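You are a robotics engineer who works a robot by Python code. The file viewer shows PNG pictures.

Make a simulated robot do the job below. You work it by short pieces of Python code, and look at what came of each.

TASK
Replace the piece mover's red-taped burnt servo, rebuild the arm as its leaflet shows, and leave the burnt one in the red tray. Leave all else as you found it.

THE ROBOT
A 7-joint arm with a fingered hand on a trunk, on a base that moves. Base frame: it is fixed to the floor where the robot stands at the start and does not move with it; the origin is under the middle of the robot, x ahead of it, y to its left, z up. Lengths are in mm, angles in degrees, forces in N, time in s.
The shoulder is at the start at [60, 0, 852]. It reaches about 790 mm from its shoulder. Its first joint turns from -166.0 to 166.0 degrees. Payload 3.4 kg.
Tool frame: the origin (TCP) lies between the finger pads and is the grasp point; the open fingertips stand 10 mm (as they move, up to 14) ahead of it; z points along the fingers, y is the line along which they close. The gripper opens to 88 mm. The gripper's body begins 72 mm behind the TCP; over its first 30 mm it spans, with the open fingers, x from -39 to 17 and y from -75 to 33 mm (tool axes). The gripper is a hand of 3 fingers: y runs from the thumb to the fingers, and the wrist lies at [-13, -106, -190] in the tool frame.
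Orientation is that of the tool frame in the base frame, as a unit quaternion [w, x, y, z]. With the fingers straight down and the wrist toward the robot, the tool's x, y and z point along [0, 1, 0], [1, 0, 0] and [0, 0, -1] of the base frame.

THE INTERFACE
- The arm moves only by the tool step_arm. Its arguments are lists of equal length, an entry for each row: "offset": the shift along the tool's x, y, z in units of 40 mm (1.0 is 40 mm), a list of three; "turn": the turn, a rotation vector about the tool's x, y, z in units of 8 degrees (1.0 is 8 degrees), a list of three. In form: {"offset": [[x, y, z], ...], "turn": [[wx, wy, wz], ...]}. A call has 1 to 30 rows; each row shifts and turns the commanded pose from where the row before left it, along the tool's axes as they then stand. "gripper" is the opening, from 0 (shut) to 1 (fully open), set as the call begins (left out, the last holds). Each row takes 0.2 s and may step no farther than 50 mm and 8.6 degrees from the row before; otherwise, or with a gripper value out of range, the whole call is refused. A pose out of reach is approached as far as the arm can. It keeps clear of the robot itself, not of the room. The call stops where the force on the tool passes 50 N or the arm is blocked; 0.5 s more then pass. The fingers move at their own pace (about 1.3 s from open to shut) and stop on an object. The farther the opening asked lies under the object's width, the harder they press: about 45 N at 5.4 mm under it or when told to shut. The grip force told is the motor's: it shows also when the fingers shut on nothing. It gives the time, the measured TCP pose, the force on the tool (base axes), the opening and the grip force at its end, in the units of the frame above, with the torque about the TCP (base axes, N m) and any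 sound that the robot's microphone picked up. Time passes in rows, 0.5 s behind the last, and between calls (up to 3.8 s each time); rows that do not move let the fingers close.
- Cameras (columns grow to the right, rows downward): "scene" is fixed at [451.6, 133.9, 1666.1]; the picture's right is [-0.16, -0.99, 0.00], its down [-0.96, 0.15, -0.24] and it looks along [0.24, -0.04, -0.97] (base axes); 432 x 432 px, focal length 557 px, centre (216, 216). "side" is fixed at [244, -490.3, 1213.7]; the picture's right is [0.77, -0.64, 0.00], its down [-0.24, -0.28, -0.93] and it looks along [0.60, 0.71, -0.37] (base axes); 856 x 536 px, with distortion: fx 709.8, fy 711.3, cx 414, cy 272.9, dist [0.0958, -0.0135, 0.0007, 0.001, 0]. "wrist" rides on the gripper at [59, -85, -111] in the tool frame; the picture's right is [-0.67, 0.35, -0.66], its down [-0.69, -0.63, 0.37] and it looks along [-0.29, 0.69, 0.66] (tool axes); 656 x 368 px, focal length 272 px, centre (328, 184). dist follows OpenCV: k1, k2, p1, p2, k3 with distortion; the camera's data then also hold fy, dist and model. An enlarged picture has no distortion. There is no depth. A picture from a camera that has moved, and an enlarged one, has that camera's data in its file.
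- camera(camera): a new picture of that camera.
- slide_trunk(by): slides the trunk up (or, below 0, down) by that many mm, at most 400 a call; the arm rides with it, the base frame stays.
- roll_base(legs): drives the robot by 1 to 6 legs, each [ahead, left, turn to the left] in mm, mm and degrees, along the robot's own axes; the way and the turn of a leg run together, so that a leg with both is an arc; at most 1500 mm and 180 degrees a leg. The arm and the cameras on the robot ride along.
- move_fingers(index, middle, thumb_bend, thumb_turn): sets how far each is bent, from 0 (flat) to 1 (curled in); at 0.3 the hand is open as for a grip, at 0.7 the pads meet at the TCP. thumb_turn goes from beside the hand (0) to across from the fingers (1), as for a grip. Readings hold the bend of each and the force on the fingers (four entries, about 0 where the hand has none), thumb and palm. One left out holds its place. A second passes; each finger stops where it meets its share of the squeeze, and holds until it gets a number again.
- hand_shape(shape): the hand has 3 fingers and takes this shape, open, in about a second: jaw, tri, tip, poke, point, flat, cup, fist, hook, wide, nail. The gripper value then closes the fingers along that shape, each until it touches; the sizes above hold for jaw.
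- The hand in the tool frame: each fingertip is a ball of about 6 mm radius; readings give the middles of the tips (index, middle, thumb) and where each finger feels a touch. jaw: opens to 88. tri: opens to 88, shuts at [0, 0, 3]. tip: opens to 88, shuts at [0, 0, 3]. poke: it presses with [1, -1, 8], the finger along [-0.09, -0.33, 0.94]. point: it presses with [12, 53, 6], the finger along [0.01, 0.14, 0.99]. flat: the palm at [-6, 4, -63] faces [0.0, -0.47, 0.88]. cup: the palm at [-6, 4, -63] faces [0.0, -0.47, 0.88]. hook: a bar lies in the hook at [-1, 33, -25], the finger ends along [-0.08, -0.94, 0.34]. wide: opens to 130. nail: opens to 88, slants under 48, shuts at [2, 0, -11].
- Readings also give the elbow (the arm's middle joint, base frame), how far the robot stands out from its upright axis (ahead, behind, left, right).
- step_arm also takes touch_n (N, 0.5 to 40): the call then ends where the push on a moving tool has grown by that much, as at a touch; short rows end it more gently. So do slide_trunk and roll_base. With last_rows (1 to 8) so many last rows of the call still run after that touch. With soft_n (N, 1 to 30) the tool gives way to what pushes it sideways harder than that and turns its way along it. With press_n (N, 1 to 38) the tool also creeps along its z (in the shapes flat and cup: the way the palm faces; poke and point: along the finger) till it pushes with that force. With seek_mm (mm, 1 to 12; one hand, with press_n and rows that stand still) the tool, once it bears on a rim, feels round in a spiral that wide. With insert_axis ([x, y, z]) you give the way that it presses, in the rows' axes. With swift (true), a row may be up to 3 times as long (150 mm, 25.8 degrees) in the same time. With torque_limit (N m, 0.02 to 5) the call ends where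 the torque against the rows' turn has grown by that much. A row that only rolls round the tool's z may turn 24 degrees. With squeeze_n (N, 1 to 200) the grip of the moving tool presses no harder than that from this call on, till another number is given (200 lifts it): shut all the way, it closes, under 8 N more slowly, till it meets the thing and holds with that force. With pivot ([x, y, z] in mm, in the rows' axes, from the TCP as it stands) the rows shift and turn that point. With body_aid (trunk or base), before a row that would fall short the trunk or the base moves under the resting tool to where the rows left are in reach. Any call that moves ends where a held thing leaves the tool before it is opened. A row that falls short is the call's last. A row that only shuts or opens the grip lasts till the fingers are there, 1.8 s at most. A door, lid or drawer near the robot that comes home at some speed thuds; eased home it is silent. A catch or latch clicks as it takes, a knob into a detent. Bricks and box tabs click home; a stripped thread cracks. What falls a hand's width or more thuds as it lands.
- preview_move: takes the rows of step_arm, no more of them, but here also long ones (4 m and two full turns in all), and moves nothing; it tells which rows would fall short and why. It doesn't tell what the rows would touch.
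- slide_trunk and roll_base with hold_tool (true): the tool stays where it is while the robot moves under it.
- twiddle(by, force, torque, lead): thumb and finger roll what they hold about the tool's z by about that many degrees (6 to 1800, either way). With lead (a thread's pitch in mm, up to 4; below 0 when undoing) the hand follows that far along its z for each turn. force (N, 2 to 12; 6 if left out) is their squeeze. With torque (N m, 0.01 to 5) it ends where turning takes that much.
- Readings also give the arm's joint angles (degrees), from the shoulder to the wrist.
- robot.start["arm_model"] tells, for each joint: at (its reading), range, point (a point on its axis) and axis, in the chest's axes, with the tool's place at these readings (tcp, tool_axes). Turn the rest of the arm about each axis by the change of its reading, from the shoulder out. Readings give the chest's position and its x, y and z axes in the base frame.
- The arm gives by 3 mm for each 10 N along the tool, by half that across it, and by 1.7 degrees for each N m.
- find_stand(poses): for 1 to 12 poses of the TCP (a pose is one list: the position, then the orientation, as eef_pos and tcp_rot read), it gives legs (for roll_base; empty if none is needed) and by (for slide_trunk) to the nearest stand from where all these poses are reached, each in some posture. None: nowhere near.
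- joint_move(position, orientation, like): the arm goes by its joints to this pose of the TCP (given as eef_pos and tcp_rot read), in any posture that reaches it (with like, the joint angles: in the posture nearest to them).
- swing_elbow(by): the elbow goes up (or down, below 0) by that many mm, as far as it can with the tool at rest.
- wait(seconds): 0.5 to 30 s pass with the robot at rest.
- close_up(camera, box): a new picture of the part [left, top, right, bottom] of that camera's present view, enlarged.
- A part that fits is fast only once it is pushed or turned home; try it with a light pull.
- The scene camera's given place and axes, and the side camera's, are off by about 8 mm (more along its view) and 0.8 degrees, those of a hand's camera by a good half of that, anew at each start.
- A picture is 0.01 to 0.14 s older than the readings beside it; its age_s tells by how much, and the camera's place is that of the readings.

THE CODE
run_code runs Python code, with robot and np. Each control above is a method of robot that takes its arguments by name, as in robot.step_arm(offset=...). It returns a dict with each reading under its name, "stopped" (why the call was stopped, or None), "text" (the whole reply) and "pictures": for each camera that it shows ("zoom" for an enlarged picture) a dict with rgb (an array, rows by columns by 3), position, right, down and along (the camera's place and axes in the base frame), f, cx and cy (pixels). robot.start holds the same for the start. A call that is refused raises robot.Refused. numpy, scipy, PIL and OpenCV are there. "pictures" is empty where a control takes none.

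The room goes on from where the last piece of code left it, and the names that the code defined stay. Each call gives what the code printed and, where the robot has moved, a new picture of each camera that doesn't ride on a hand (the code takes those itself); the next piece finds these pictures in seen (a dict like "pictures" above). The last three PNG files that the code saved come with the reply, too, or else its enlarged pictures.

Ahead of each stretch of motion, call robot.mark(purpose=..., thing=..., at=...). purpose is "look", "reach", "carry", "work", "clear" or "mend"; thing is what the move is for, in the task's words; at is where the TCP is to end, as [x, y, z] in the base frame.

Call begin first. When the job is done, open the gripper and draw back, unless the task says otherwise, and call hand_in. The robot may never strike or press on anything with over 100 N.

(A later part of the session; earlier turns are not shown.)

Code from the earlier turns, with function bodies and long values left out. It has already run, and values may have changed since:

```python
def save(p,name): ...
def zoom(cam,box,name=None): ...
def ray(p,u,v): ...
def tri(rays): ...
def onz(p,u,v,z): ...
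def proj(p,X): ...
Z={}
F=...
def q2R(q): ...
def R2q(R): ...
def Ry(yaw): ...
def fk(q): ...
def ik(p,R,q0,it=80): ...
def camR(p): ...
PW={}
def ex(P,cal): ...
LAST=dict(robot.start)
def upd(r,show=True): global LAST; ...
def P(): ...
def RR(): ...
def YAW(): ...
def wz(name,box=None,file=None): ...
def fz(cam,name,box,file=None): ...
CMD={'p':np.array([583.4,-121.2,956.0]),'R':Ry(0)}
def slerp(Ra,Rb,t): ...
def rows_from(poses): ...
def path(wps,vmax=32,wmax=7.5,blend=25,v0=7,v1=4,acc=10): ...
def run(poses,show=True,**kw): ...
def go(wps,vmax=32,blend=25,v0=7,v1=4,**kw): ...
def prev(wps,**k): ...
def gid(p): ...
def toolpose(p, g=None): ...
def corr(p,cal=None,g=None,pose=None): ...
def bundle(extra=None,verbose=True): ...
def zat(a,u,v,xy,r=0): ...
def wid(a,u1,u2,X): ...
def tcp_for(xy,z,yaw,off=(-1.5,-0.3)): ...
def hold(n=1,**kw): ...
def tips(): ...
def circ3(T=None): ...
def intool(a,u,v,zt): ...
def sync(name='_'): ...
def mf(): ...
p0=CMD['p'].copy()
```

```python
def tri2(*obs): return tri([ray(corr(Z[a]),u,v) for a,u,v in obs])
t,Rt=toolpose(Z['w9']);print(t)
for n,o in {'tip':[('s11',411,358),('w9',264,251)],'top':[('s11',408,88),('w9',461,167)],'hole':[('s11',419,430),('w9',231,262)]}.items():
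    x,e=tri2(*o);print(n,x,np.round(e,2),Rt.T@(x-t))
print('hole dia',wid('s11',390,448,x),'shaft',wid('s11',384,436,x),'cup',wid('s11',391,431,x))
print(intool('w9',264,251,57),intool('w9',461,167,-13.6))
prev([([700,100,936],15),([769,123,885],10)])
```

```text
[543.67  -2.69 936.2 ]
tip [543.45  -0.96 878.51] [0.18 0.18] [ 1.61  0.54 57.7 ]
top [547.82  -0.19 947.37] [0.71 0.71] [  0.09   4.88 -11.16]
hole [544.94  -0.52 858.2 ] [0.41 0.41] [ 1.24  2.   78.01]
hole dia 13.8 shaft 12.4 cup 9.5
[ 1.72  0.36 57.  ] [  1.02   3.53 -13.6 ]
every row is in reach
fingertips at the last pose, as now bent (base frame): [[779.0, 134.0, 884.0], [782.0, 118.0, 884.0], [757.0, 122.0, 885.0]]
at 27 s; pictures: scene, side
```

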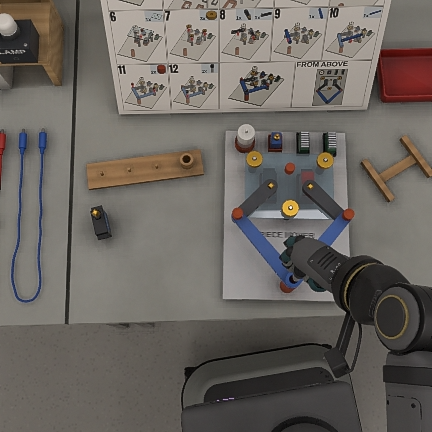

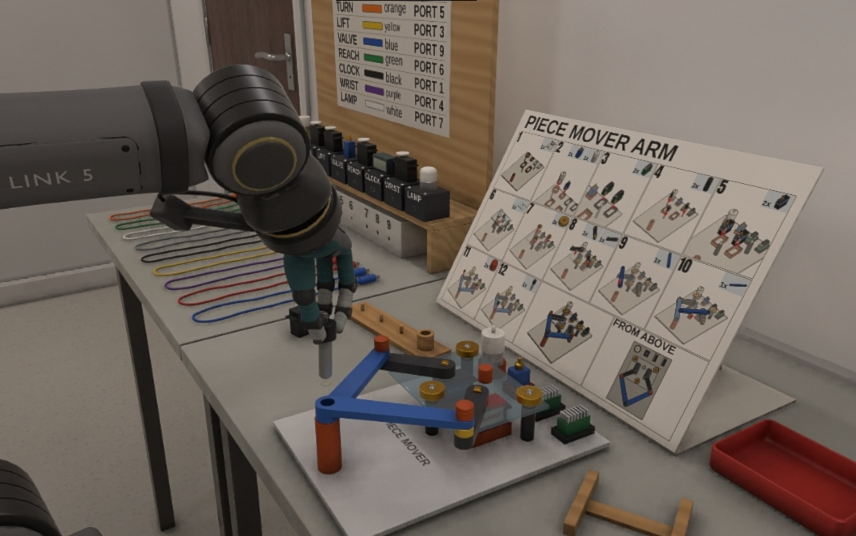

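```python
g=tcp_for(PW['cup'],872,30,off=(1.6,0.5))
go([([g[0]-25,g[1]-12,938],30),([g[0],g[1],905],30),(g,30)],vmax=32,blend=30);tips()
wz('w10',[200,170,340,300],'a.png');fz('side','s12',[385,255,475,360],'b.png');print(toolpose(Z['w10'])[0],CMD['p'])
```

```text
t=30.4 p [769.3 121.6 873.5] yaw 30.15 zax [0.11 0.2 ] F [-0.1, 1.0, 0.4] T [0.02, 0.0, -0.01] w 11.1 ff 6.4 stop: None
tips [[7.8, 12.4, 3.4], [-8.0, 11.7, 3.1], [-0.2, -11.8, 2.1]] ff [2.4, 2.5, 0.0, 0.0, 4.7, 0.1]
[769.43 121.83 873.02] [769.23 121.56 872.  ]
at 30 s; pictures: scene, side, a.png, b.png
```

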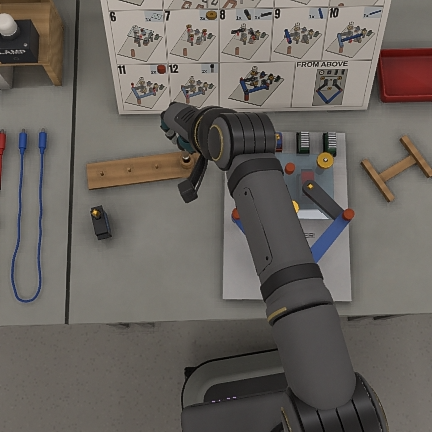

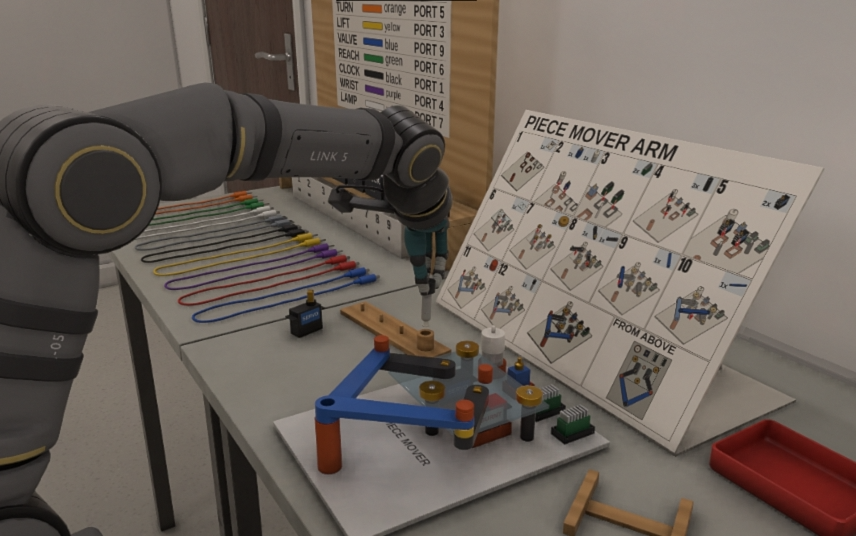

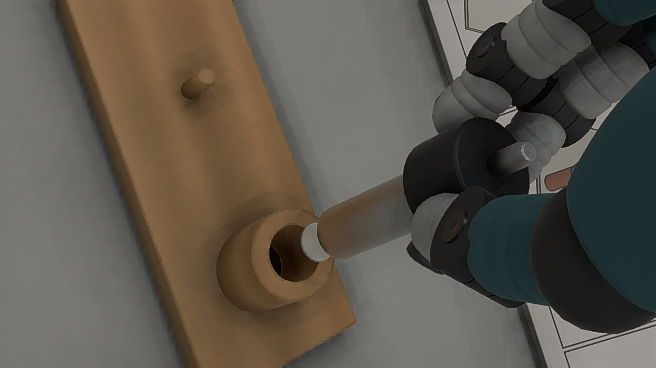

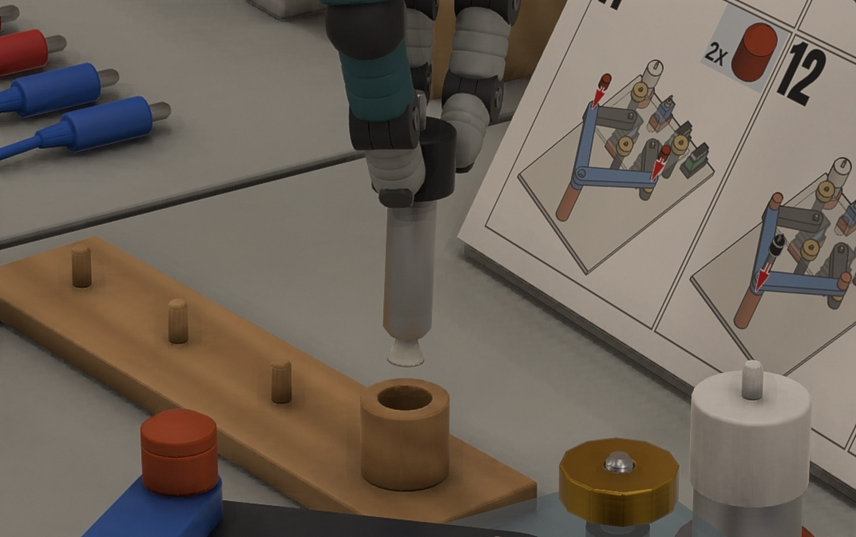

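```python
t,Rt=toolpose(Z['w10'])
tip,e=tri2(('s12',405.5,358),('w10',315,242));print(tip,e,Rt.T@(tip-t))
cup,e=tri2(('s12',405,397),('w10',295,253));print(cup,e)
pg,e=tri2(('s12',281,365),('w10',205,77));print(pg,e)
F['cup'].append(('w10',295,253));F['peg3'].append(('w10',205,77))
d=cup-tip;print(d)
g=CMD['p']+[d[0],d[1],0]
r=run([(g+[0,0,-3],Ry(30)),(g+[0,0,-7],Ry(30))]+[(g+[-0.02*k,-0.012*k,-7-k],Ry(30)) for k in np.arange(3,25,3)],touch_n=2.5);tips()
fz('side','s12b',[385,255,475,360],'b.png');wz('w11',[200,170,340,300],'a.png')
```

```text
[768.37 123.42 817.78] [0.6969121960762822, 0.696912196076498] [ 1.85 -0.13 55.24]
[768.02 122.84 807.7 ] [0.3860659412100397, 0.3860659412102625]
[769.34 173.11 797.22] [0.3712503540192537, 0.3712503540191697]
[ -0.34  -0.58 -10.08]
t=33.9 p [767.8 122.  843.1] yaw 30.15 zax [0.11 0.2 ] F [-0.3, -0.3, 0.7] T [-0.03, -0.02, 0.0] w 13.5 ff 5.8 stop: stopped in row 10: the force on the tool changed by as much as was asked; the commanded pose now lies on the row's line, as far along as the tool got
STOPPED stopped in row 10: the force on the tool changed by as much as was asked; the commanded pose now lies on the row's line, as far along as the tool got
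tips [[6.9, 11.1, 2.7], [-8.4, 11.9, 3.0], [-0.2, -11.8, 2.1]] ff [3.1, 3.1, 0.1, 0.0, 5.4, 0.0]
at 34 s; pictures: scene, side, b.png, a.png
```

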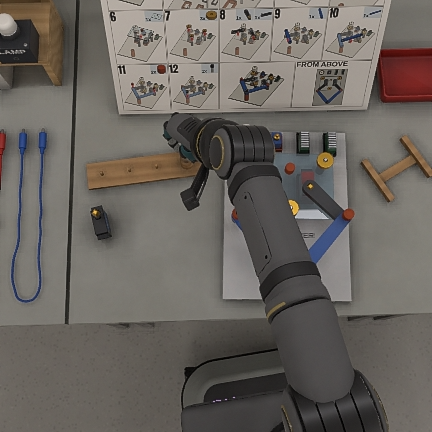

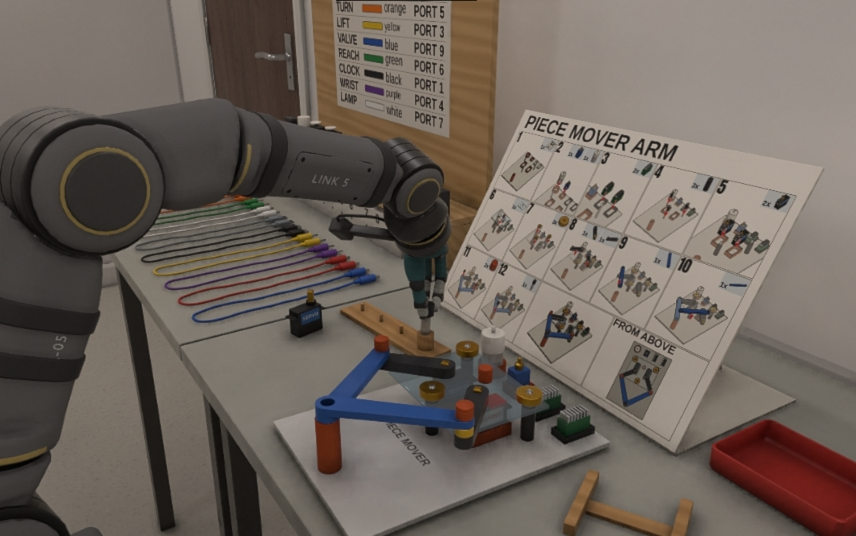

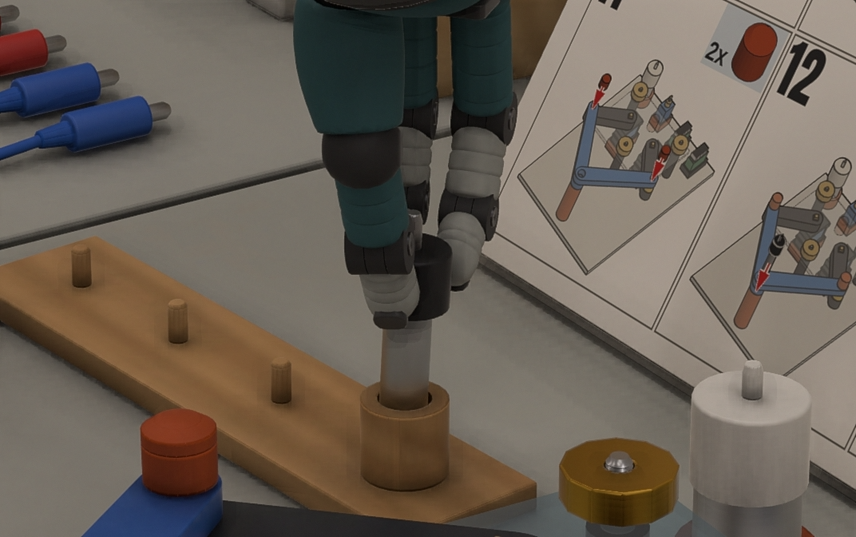

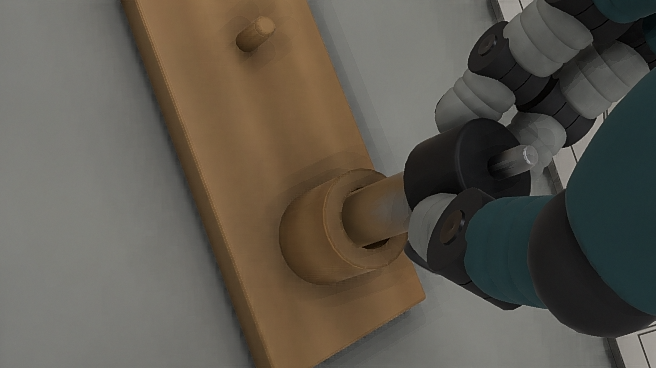

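```python
robot.mark(purpose='clear',thing='joint pin',at=[766,120,885])
t=sync('w11f');PINCUP=t.copy();print(t)
hold(1,gripper=0.36)
fz('side','s13',[365,320,505,408]) 
capL=onz(corr(Z['s12b']),179,428,862.0);print(capL)
robot.mark(purpose='reach',thing='left red cap',at=[652,61,860])
g=tcp_for(capL,880,30,off=(0.2,1.0))
go([(t+[0,0,48],30),([g[0]+10,g[1]+5,895],30),(g,30)],blend=22,gripper=0.33);tips()
wz('w12',[250,170,360,265],'a.png');fz('side','s13',[345,290,445,370],'b.png');print(toolpose(Z['w12'])[0],CMD['p'])
fz('side','s14',[555,455,705,536],'c.png')
```

```text
[768.31 121.57 842.79]
t=35.1 p [767.9 122.  842.6] yaw 30.15 zax [0.11 0.2 ] F [0.0, 0.2, 0.6] T [0.02, -0.03, -0.01] w 30.7 ff 0.1 stop: None
[653.44  61.11 862.  ]
t=37.6 p [651.4  60.9 881. ] yaw 30.15 zax [0.27 0.24] F [-0.4, 0.0, 0.4] T [0.03, -0.01, 0.02] w 30.2 ff 0.0 stop: None
tips [[7.4, 21.1, 3.4], [-7.6, 20.0, 2.5], [0.1, -21.6, 1.8]] ff [0.0, 0.1, 0.0, 0.0, 0.1, 0.0]
[651.78  60.33 880.8 ] [652.67  60.44 880.  ]
at 38 s; pictures: scene, side, a.png, b.png, c.png
```

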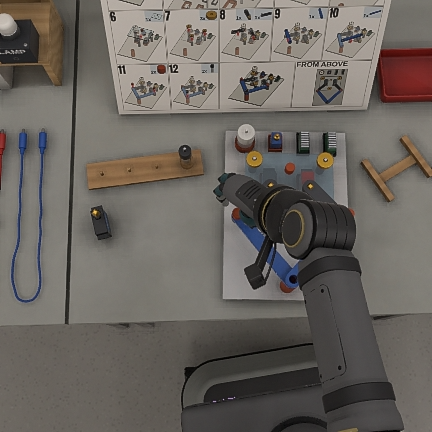

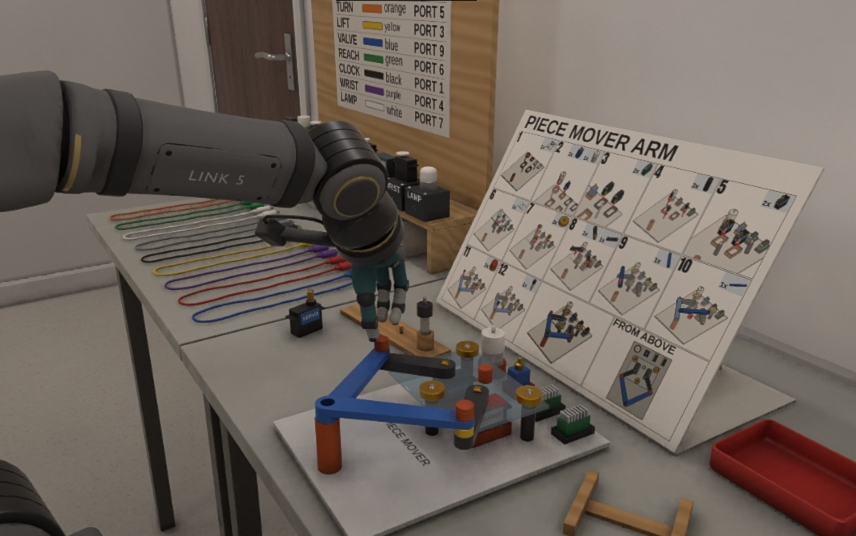

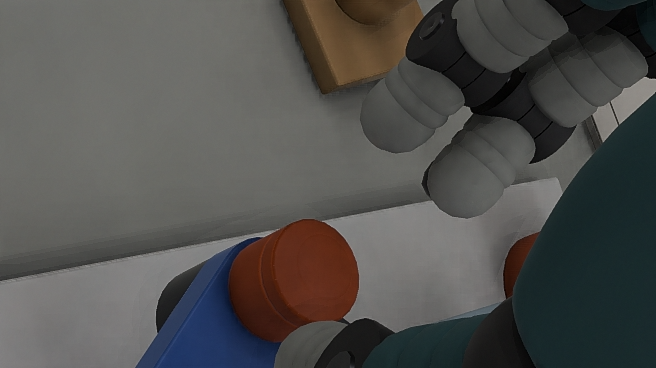

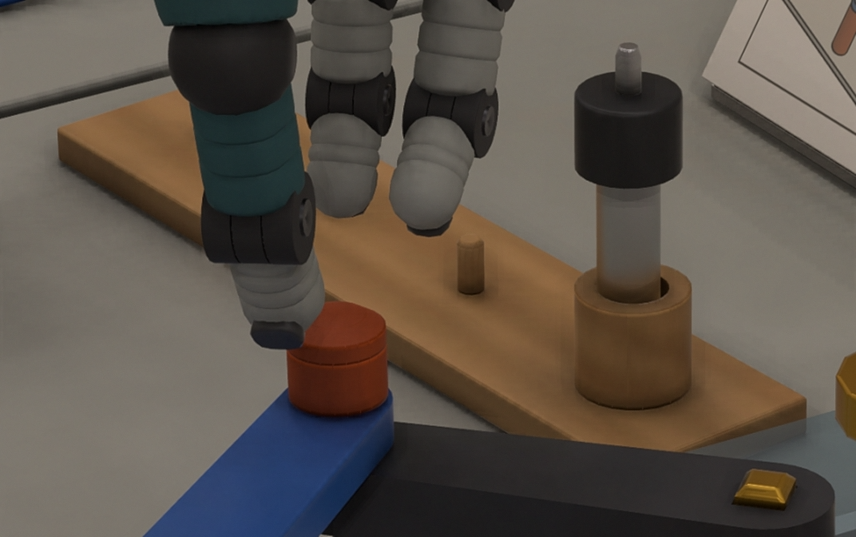

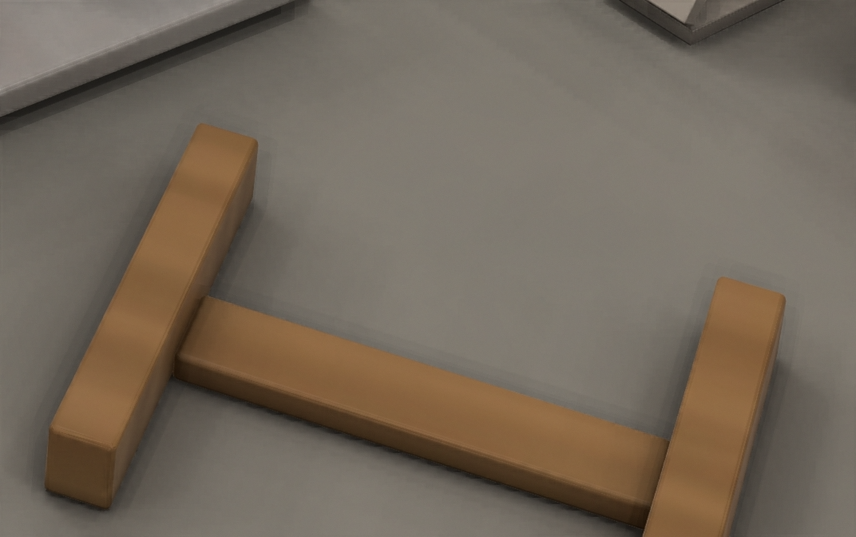

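```python
def aim(pt,off,z,yaw=None):
    """TCP command that brings tool-frame point pt to tool-frame xy off, at commanded height z"""
    R=CMD['R'];w=CMD['p']+R@np.array(pt)
    return tcp_for(w,z,YAWC() if yaw is None else yaw,off)
def YAWC(): return np.degrees(np.arctan2(CMD['R'][1,1],CMD['R'][0,1]))
pt=intool('w12',316,270,880.8-862);print(pt)
g=aim(pt,(0.0,0.8),859.0);print(g)
go([(g,30)],vmax=10,v0=5);tips()
wz('w13',[270,170,380,260],'a.png')
r=hold(1,gripper=0.0,squeeze_n=5);tips();print(LAST.get('touch'),mf(),circ3())
wz('w13b',[270,170,380,260],'b.png');print(toolpose(Z['w13b'])[0])
```

```text
[ 1.06  2.81 18.8 ]
[653.88  62.37 859.  ]
t=38.7 p [652.8  62.  859.3] yaw 30.15 zax [0.11 0.2 ] F [0.4, 0.2, 2.3] T [-0.03, 0.03, -0.01] w 30.3 ff 0.1 stop: None
tips [[7.4, 21.1, 3.4], [-7.6, 20.0, 2.5], [0.1, -21.6, 1.8]] ff [0.0, 0.0, 0.0, 0.0, 1.7, 0.1]
t=40.4 p [652.6  61.7 859.3] yaw 30.15 zax [0.11 0.2 ] F [-0.9, 0.6, 1.1] T [-0.02, 0.01, 0.03] w 8.6 ff 3.8 stop: None
tips [[7.7, 6.8, 3.9], [-7.5, 8.5, 3.2], [0.9, -14.1, 2.5]] ff [2.6, 1.6, 0.0, 0.1, 4.9, 0.0]
[[5.0, 3.9, 2.5], [-5.1, 4.6, 3.0], [1.0, -11.0, 3.2]] [-0.44  0.05  1.46] (array([-0.97, -1.93]), np.float64(12.308469317780292))
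[652.84  62.23 859.27]
at 41 s; pictures: scene, side, a.png, b.png
```

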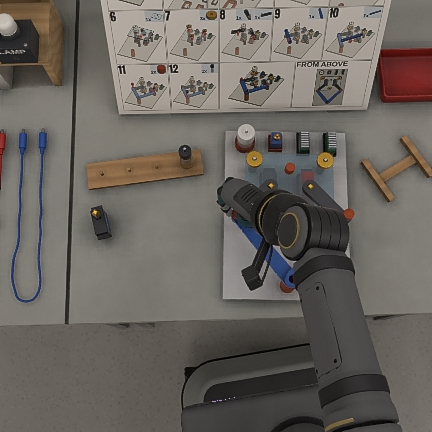

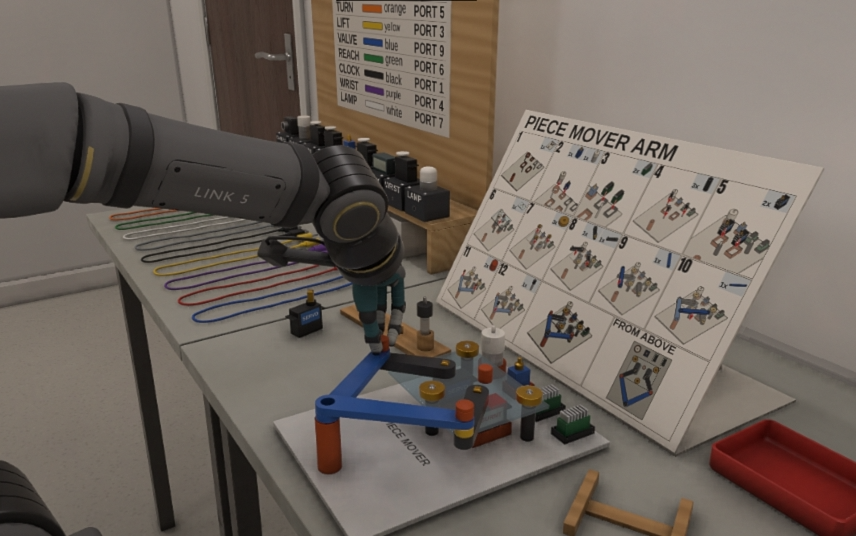

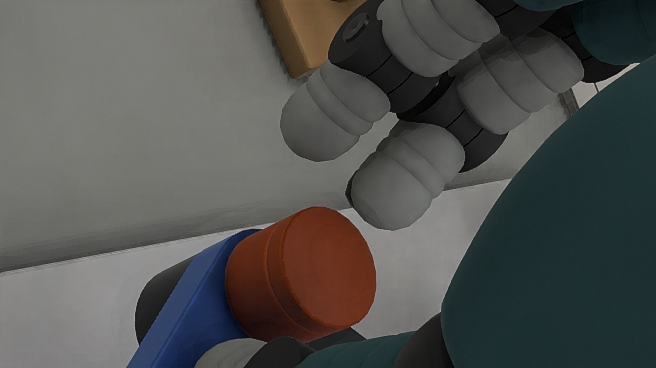

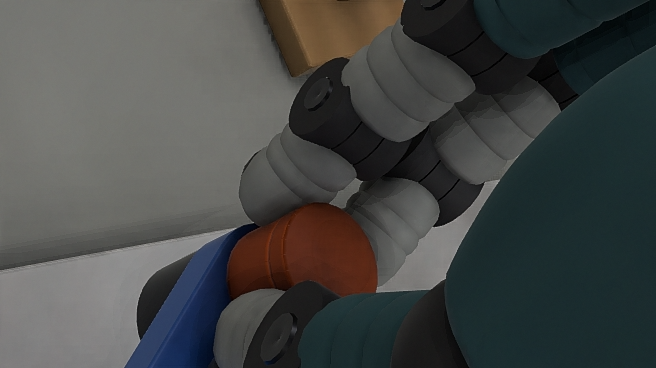

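```python
print(intool('w13',329,268,859.3-862))
robot.mark(purpose='carry',thing='left red cap to the table',at=[700,130,790])
p0=CMD['p'].copy();CAPL0=p0.copy()
r=run([(p0+[0,0,z],Ry(30)) for z in (1.5,3.5,6,6,6)]);tips();print(LAST.get('touch'),mf())
wz('w14',[270,170,380,260],'a.png');fz('side','s13b',[345,290,445,370],'b.png')
```

```text
[ 0.09 -0.19 -2.7 ]
t=41.7 p [654.3  61.3 865.2] yaw 30.15 zax [0.11 0.2 ] F [-0.4, -0.8, -1.7] T [0.0, 0.03, 0.02] w 6.5 ff 4.1 stop: None
tips [[7.1, 7.0, 3.6], [-6.9, 8.3, 4.5], [0.1, -14.2, 2.5]] ff [2.5, 2.5, 0.0, 0.0, 4.7, 0.1]
[[4.9, 4.1, 4.0], [-4.8, 4.9, 2.6], [-0.5, -8.9, 2.4]] [ 0.13 -0.66 -1.27]
at 42 s; pictures: scene, side, a.png, b.png
```

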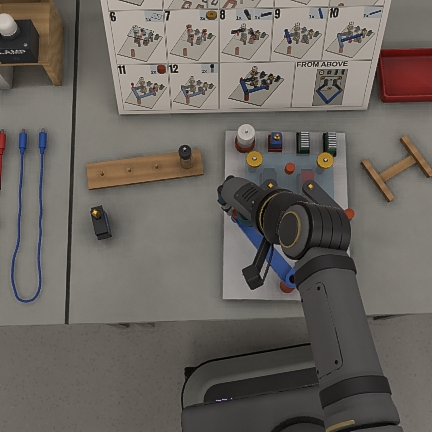

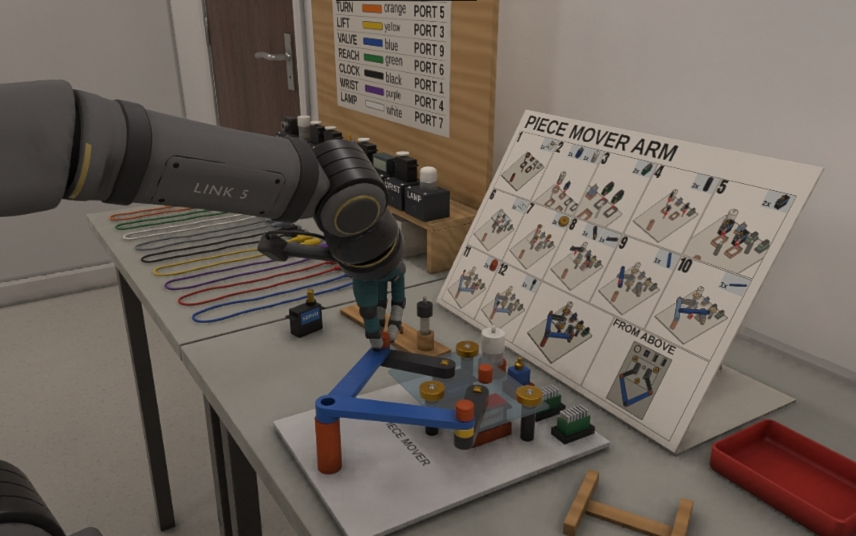

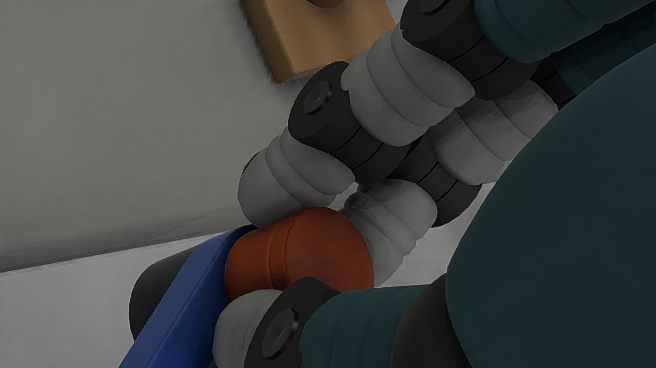

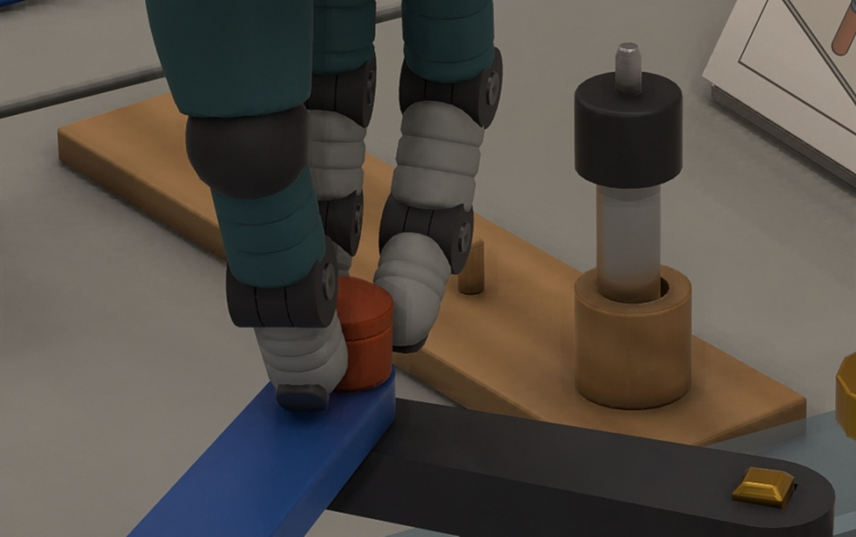

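```python
robot.mark(purpose='work',thing='pull the left red cap off its pin',at=[654,61,875])
for z in (8,10,12,14):
    r=run([(p0+[0.3,-0.6,z],Ry(30))]*3);print(z,mf());tips()
    if r['stopped'] or mf()[2]<-4 or mf()[2]>-0.5: break
wz('w14',[270,170,380,260],'a.png');fz('side','s13b',[345,290,445,370],'b.png');fz('side','s5b',[290,300,620,500],'c.png')
```

```text
t=42.4 p [654.   61.9 866.4] yaw 30.15 zax [0.11 0.2 ] F [0.1, -1.1, -2.9] T [0.02, -0.02, 0.03] w 6.6 ff 5.4 stop: None
8 [ 0.48 -1.64 -2.86]
tips [[7.1, 7.0, 3.6], [-7.2, 9.1, 3.0], [0.1, -14.2, 2.5]] ff [2.3, 2.8, 0.0, 0.0, 5.0, 0.0]
t=43.1 p [653.7  61.3 867.7] yaw 30.15 zax [0.11 0.2 ] F [-0.4, -1.8, -4.5] T [0.04, -0.01, -0.02] w 6.6 ff 5.0 stop: None
10 [ 0.   -1.74 -4.85]
tips [[7.1, 7.0, 3.6], [-7.2, 9.1, 3.0], [0.1, -14.2, 2.5]] ff [1.9, 3.0, 0.1, 0.0, 4.6, 0.0]
at 43 s; pictures: scene, side, a.png, b.png, c.png
```

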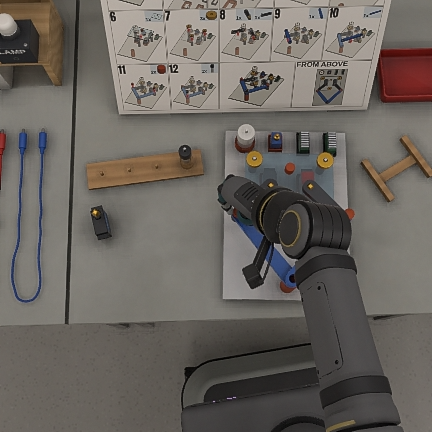

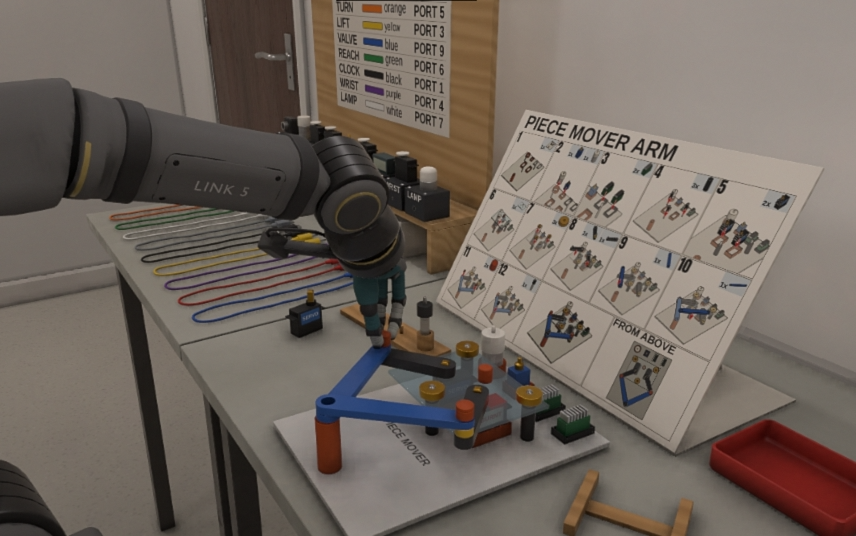

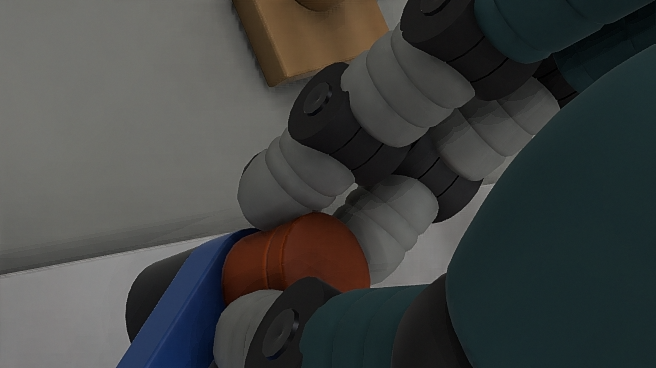

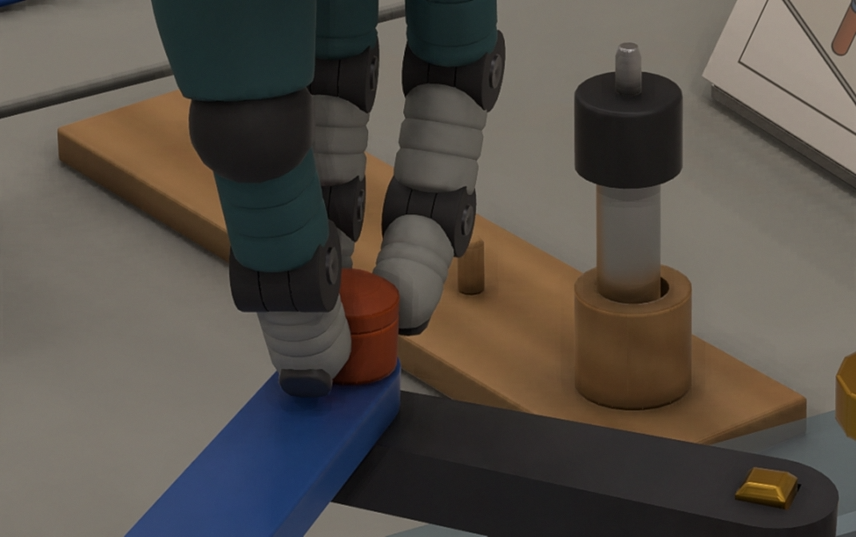

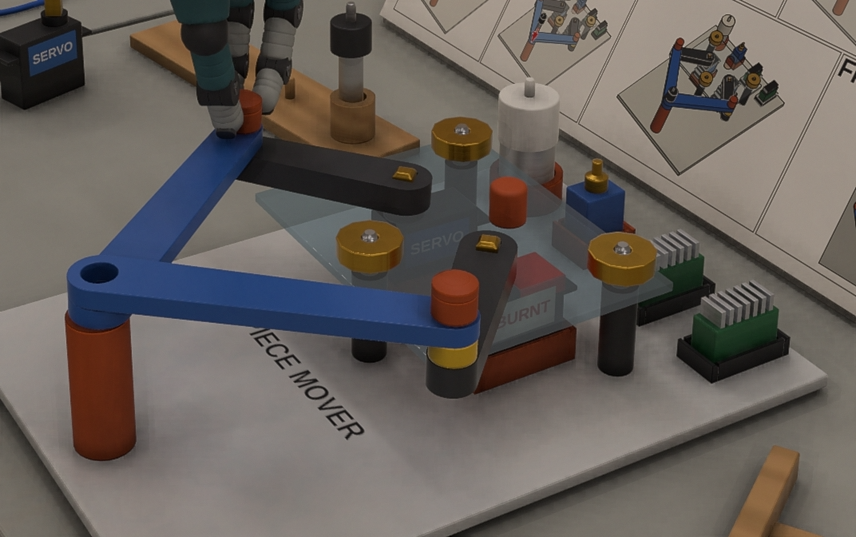

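```python
r=run([(p0+[0.4,-1.2,10],Ry(30))]*4,squeeze_n=10);print(mf());tips()
for z in (11.5,13,14.5):
    r=run([(p0+[0.5,-1.2-0.12*(z-10),z],Ry(30))]*3);print(z,mf(),[l for l in r['text'].split('\n') if 'sound' in l or 'click' in l]);tips()
    if r['stopped'] or mf()[2]<-9 or mf()[2]>-0.5: break
wz('w14',[270,170,380,260],'a.png');fz('side','s13b',[345,290,445,370],'b.png');fz('side','s5b',[290,300,620,500],'c.png')
```

```text
t=44.0 p [653.3  61.  868.2] yaw 30.15 zax [0.11 0.2 ] F [0.3, 0.0, -4.7] T [0.02, -0.01, 0.03] w 5.6 ff 10.2 stop: None
[ 0.1 -0.8 -4.9]
tips [[8.0, 6.2, 2.8], [-7.6, 8.9, 3.9], [0.2, -13.0, 3.1]] ff [5.4, 6.3, 0.0, 0.0, 9.6, 0.0]
t=45.0 p [654.5  60.4 870.1] yaw 30.15 zax [0.21 0.14] F [-0.5, 0.4, 0.0] T [-0.01, -0.02, -0.01] w 4.8 ff 9.9 stop: None
11.5 [-0.31  0.02 -1.43] []
tips [[6.4, 3.1, 3.3], [-7.3, 8.2, 3.7], [0.5, -8.7, 1.8]] ff [2.8, 5.4, 0.0, 0.0, 7.6, 0.0]
t=45.6 p [654.6  61.  871.7] yaw 30.15 zax [0.11 0.2 ] F [0.2, -0.6, -1.3] T [-0.04, -0.01, -0.01] w 4.7 ff 10.0 stop: None
13 [-0.17 -0.05  0.13] []
tips [[7.3, 2.9, 1.4], [-7.3, 8.2, 3.7], [0.5, -8.7, 1.8]] ff [2.9, 5.4, 0.0, 0.0, 7.6, 0.1]
at 46 s; pictures: scene, side, a.png, b.png, c.png
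```

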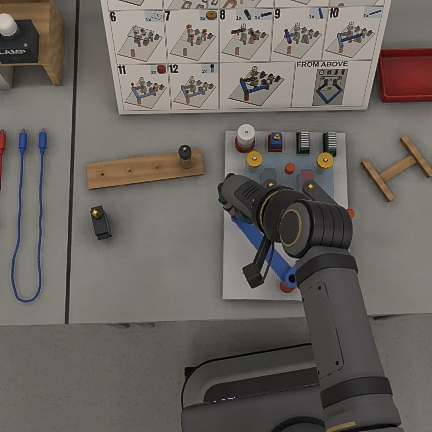

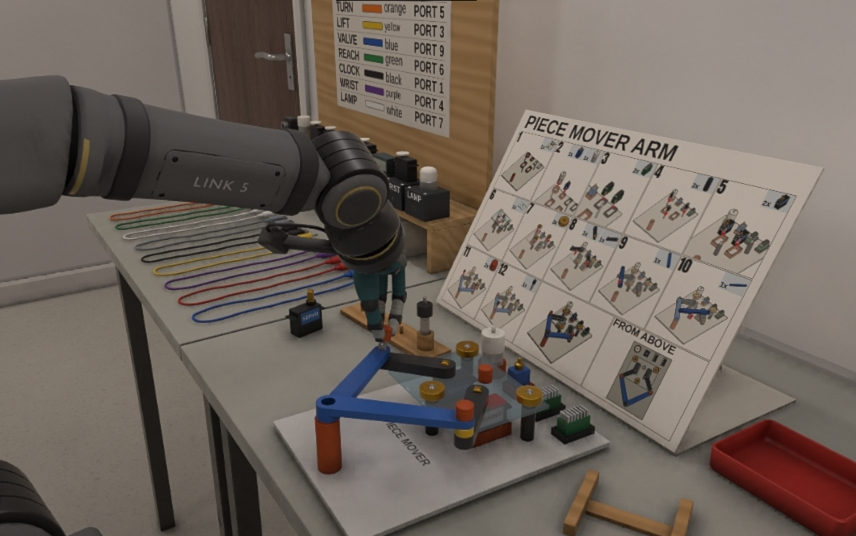

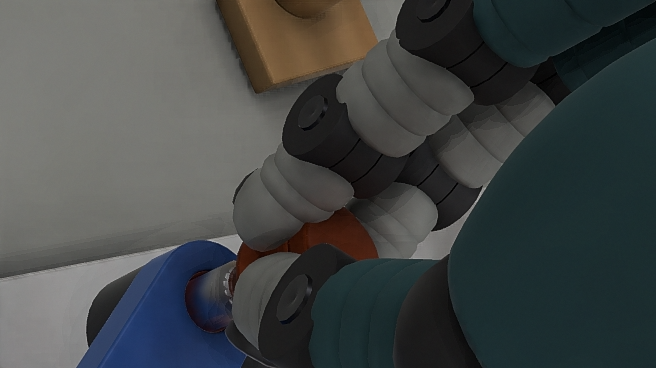

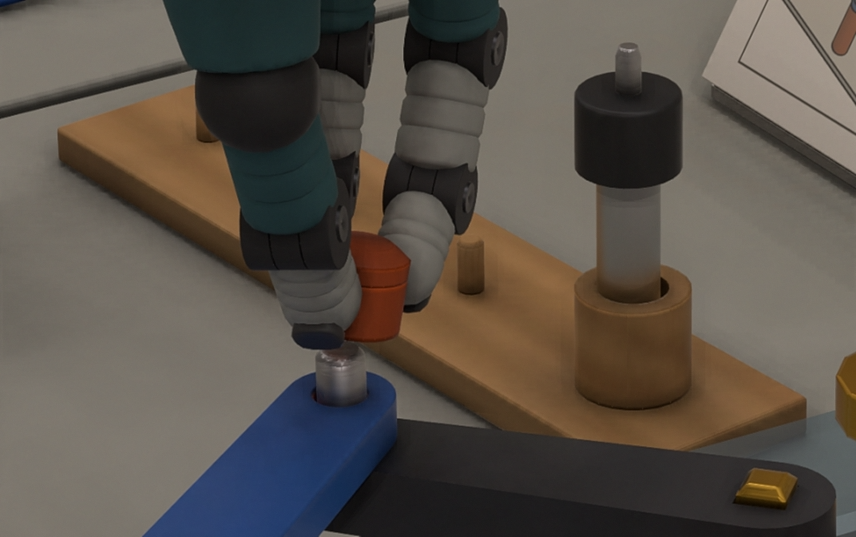

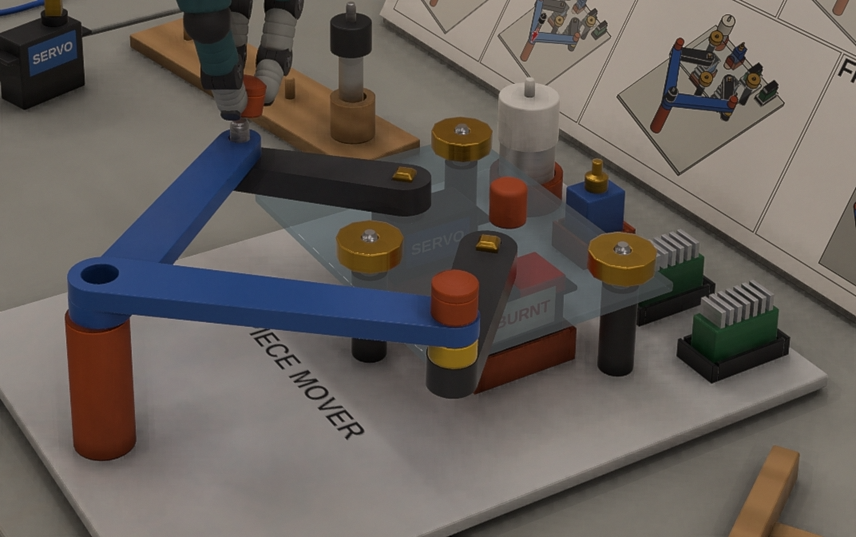

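```python
robot.mark(purpose='carry',thing='left red cap to the table',at=[712,128,792])
c=CMD['p'].copy()
go([(c+[0,0,16],30),([708,124,880],30),([712,128,800],30)],blend=25,squeeze_n=4);tips()
r=run([(np.array([712,128,800-k]),Ry(30)) for k in (2,4,6,8,10,12)],touch_n=1.5);tips()
wz('w15',[270,170,380,260],'a.png');fz('side','s15',[345,290,445,380],'b.png');print(toolpose(Z['w15'])[0])
```

```text
t=47.9 p [710.9 128.2 802. ] yaw 30.15 zax [0.11 0.2 ] F [0.1, 0.3, -0.4] T [-0.01, -0.01, 0.02] w 5.2 ff 4.0 stop: None
tips [[7.0, 2.9, 2.9], [-7.8, 7.4, 2.0], [0.0, -10.0, 2.4]] ff [0.7, 2.5, 0.0, 0.0, 2.8, 0.0]
t=50.0 p [710.  129.3 789.8] yaw 30.15 zax [0.21 0.14] F [-0.6, 0.1, 0.5] T [-0.01, 0.01, 0.0] w 5.3 ff 3.9 stop: stopped in row 6: the force on the tool changed by as much as was asked; the commanded pose now lies on the row's line, as far along as the tool got
STOPPED stopped in row 6: the force on the tool changed by as much as was asked; the commanded pose now lies on the row's line, as far along as the tool got
tips [[7.0, 2.9, 2.9], [-7.8, 7.4, 2.0], [0.0, -10.0, 2.4]] ff [0.8, 2.7, 0.1, 0.1, 3.0, 0.1]
[710.14 129.04 789.67]
at 50 s; pictures: scene, side, a.png, b.png
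```

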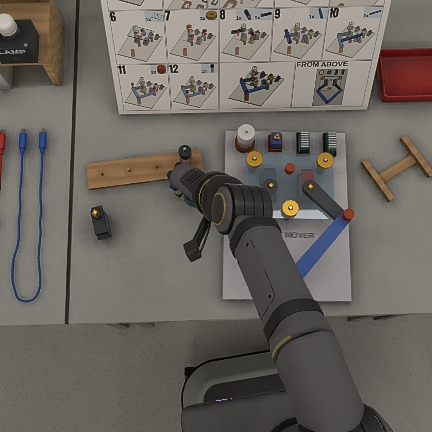

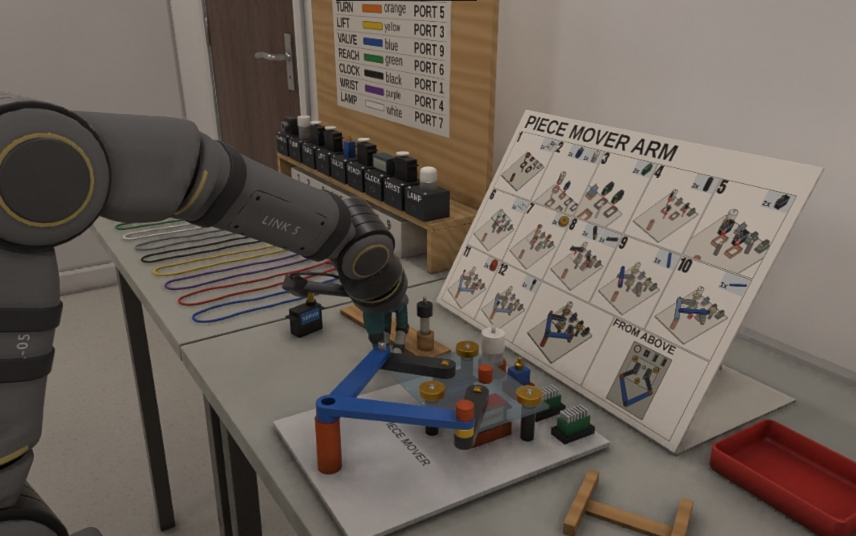

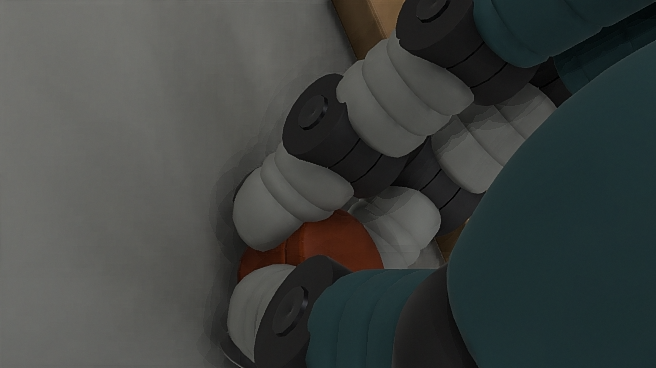

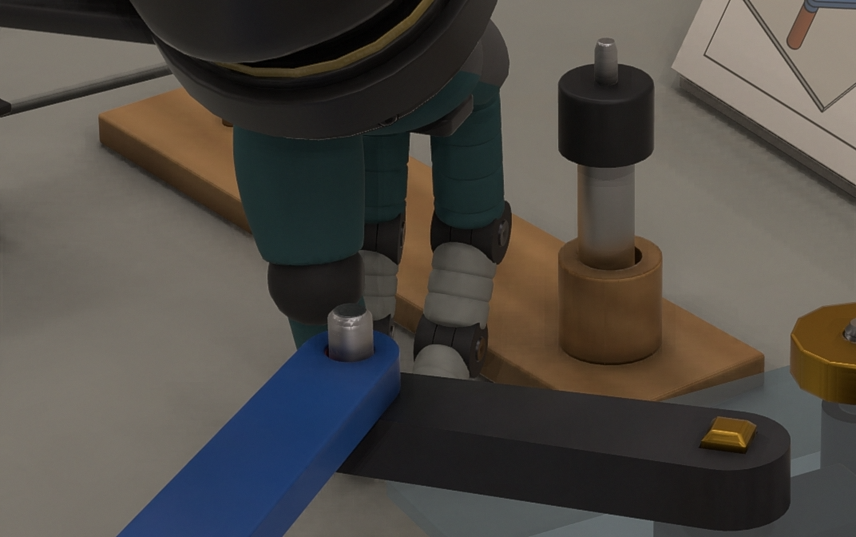

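```python
robot.mark(purpose='clear',thing='left red cap',at=[710,129,880])
t=sync('w15f')
hold(1,gripper=0.33)
wz('w15b',[270,170,380,260],'a.png')
capR=onz(corr(Z['s5b']),455,284,869.4);print(capR)
robot.mark(purpose='reach',thing='right red cap',at=[623,-97,867])
g=tcp_for(capR,888,30,off=(0.2,1.0))
go([(t+[0,0,112],30),([g[0]+5,g[1]+15,905],30),(g,30)],blend=28);tips()
wz('w16',[250,170,360,265],'b.png');print(toolpose(Z['w16'])[0],CMD['p'])
fz('side','s16',[420,350,520,450],'c.png')
```

```text
t=51.4 p [710.3 129.1 790. ] yaw 30.15 zax [0.11 0.2 ] F [-0.4, -0.7, -0.5] T [0.01, -0.01, -0.01] w 29.5 ff 0.1 stop: None
[623.77 -98.56 869.4 ]
t=55.0 p [623.  -99.1 889.5] yaw 30.15 zax [0.27 0.24] F [0.1, 0.3, 0.2] T [-0.01, -0.02, -0.03] w 29.8 ff 0.0 stop: None
tips [[6.4, 20.1, 4.3], [-8.2, 20.0, 3.1], [-0.4, -21.4, 1.5]] ff [0.0, 0.0, 0.1, 0.1, 0.0, 0.0]
[ 623.92 -100.18  888.38] [623.   -99.23 888.  ]
at 55 s; pictures: scene, side, a.png, b.png, c.png
```

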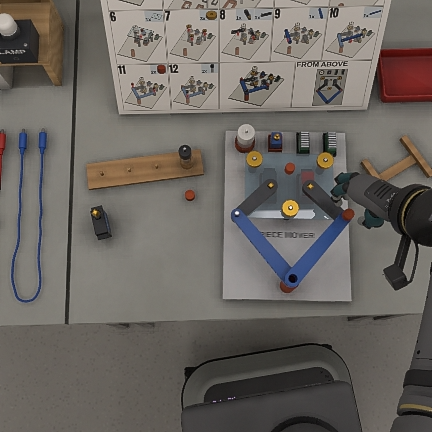

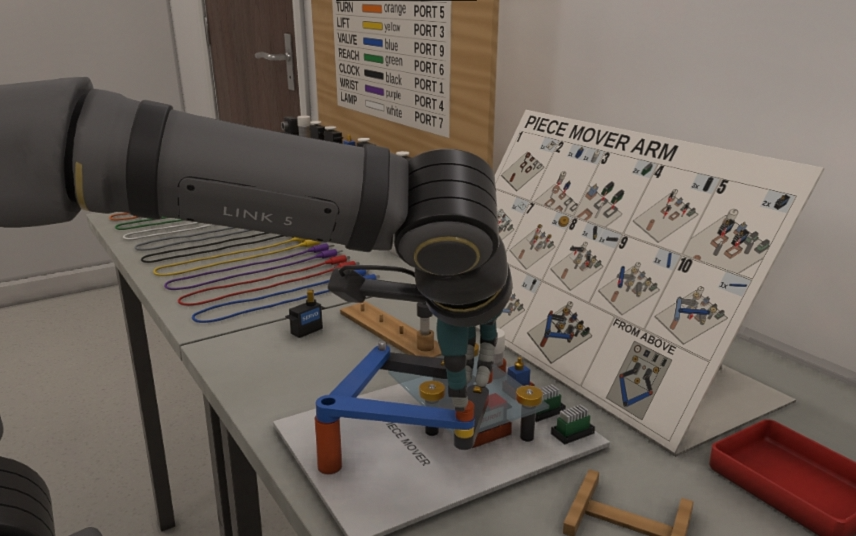

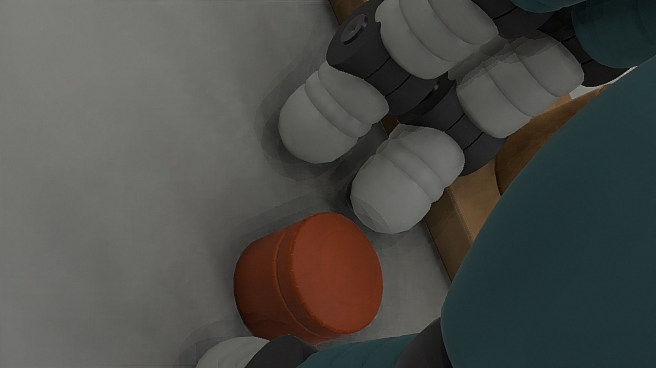

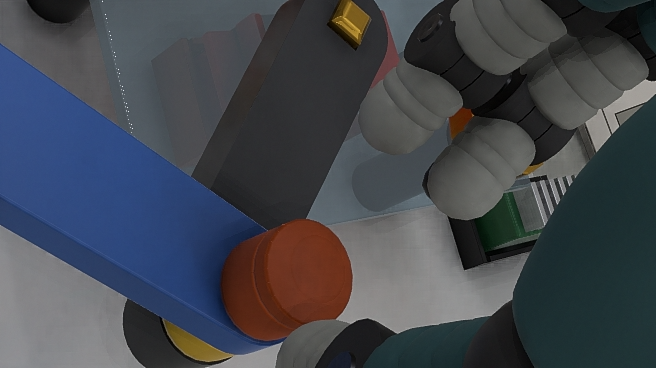

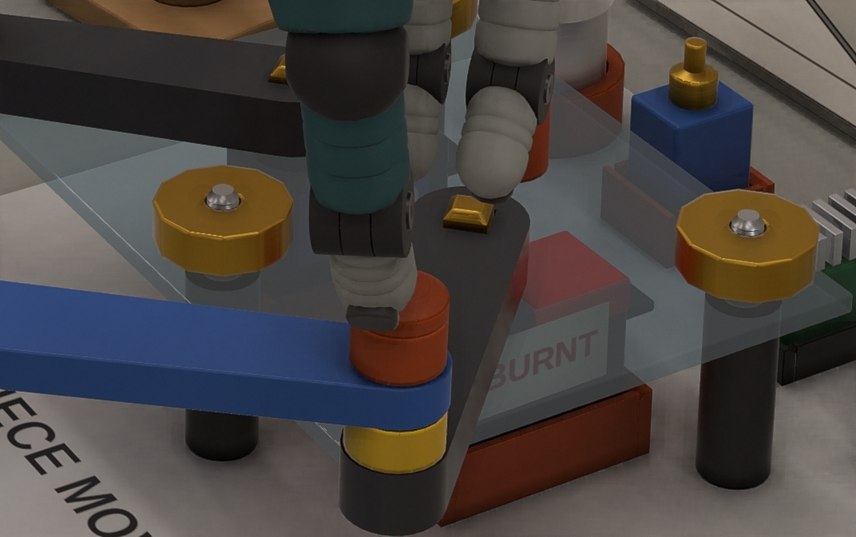

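```python
pt=intool('w16',309,272,888.6-869.6);print(pt)
g=aim(pt,(0.3,0.8),866.8);print(g)
go([(g,30)],vmax=10,v0=5)
wz('w17',[270,170,380,260],'a.png')
r=hold(3,gripper=0.0,squeeze_n=7);tips();print(LAST.get('touch'),mf(),circ3())
robot.mark(purpose='work',thing='pull the right red cap off its pin',at=[626,-97,882])
p0=CMD['p'].copy();u=np.array([np.cos(np.radians(35)),np.sin(np.radians(35)),0])
r=run([(p0+u*min(z,9)*0.3+[0,0,z],Ry(30)) for z in (2,4.5,7,9,10.5,12,12,12)]);tips();print(mf())
wz('w17b',[270,170,380,260],'b.png');fz('side','s16',[420,350,520,450],'c.png')
```

```text
[ 1.83  1.86 19.  ]
[623.15 -97.38 866.8 ]
t=56.2 p [624.7 -98.3 867.8] yaw 30.15 zax [0.11 0.2 ] F [0.5, -0.5, 0.0] T [0.04, 0.02, -0.01] w 29.8 ff 0.2 stop: None
t=57.7 p [624.6 -98.4 867.9] yaw 30.15 zax [0.27 0.24] F [-0.4, -0.4, 0.7] T [0.01, -0.02, 0.01] w 9.0 ff 6.4 stop: None
tips [[8.2, 6.7, 2.4], [-8.1, 7.9, 3.4], [0.3, -12.5, 2.4]] ff [3.6, 3.1, 0.0, 0.1, 6.2, 0.0]
[[4.9, 4.7, 3.9], [-4.8, 4.3, 3.9], [-1.2, -9.2, 2.7]] [-0.01 -0.11  0.22] (array([-0.56, -0.92]), np.float64(11.608760325133755))
t=59.4 p [626.3 -95.5 879.1] yaw 30.15 zax [0.21 0.14] F [-0.1, 0.6, -0.4] T [-0.03, 0.03, -0.03] w 8.5 ff 7.2 stop: None
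tips [[8.0, 6.4, 3.0], [-7.1, 7.4, 2.7], [1.4, -10.5, 2.6]] ff [2.5, 3.8, 0.0, 0.0, 4.8, 0.0]
[-0.02  0.18 -0.09]
at 59 s; pictures: scene, side, a.png, b.png, c.png
```

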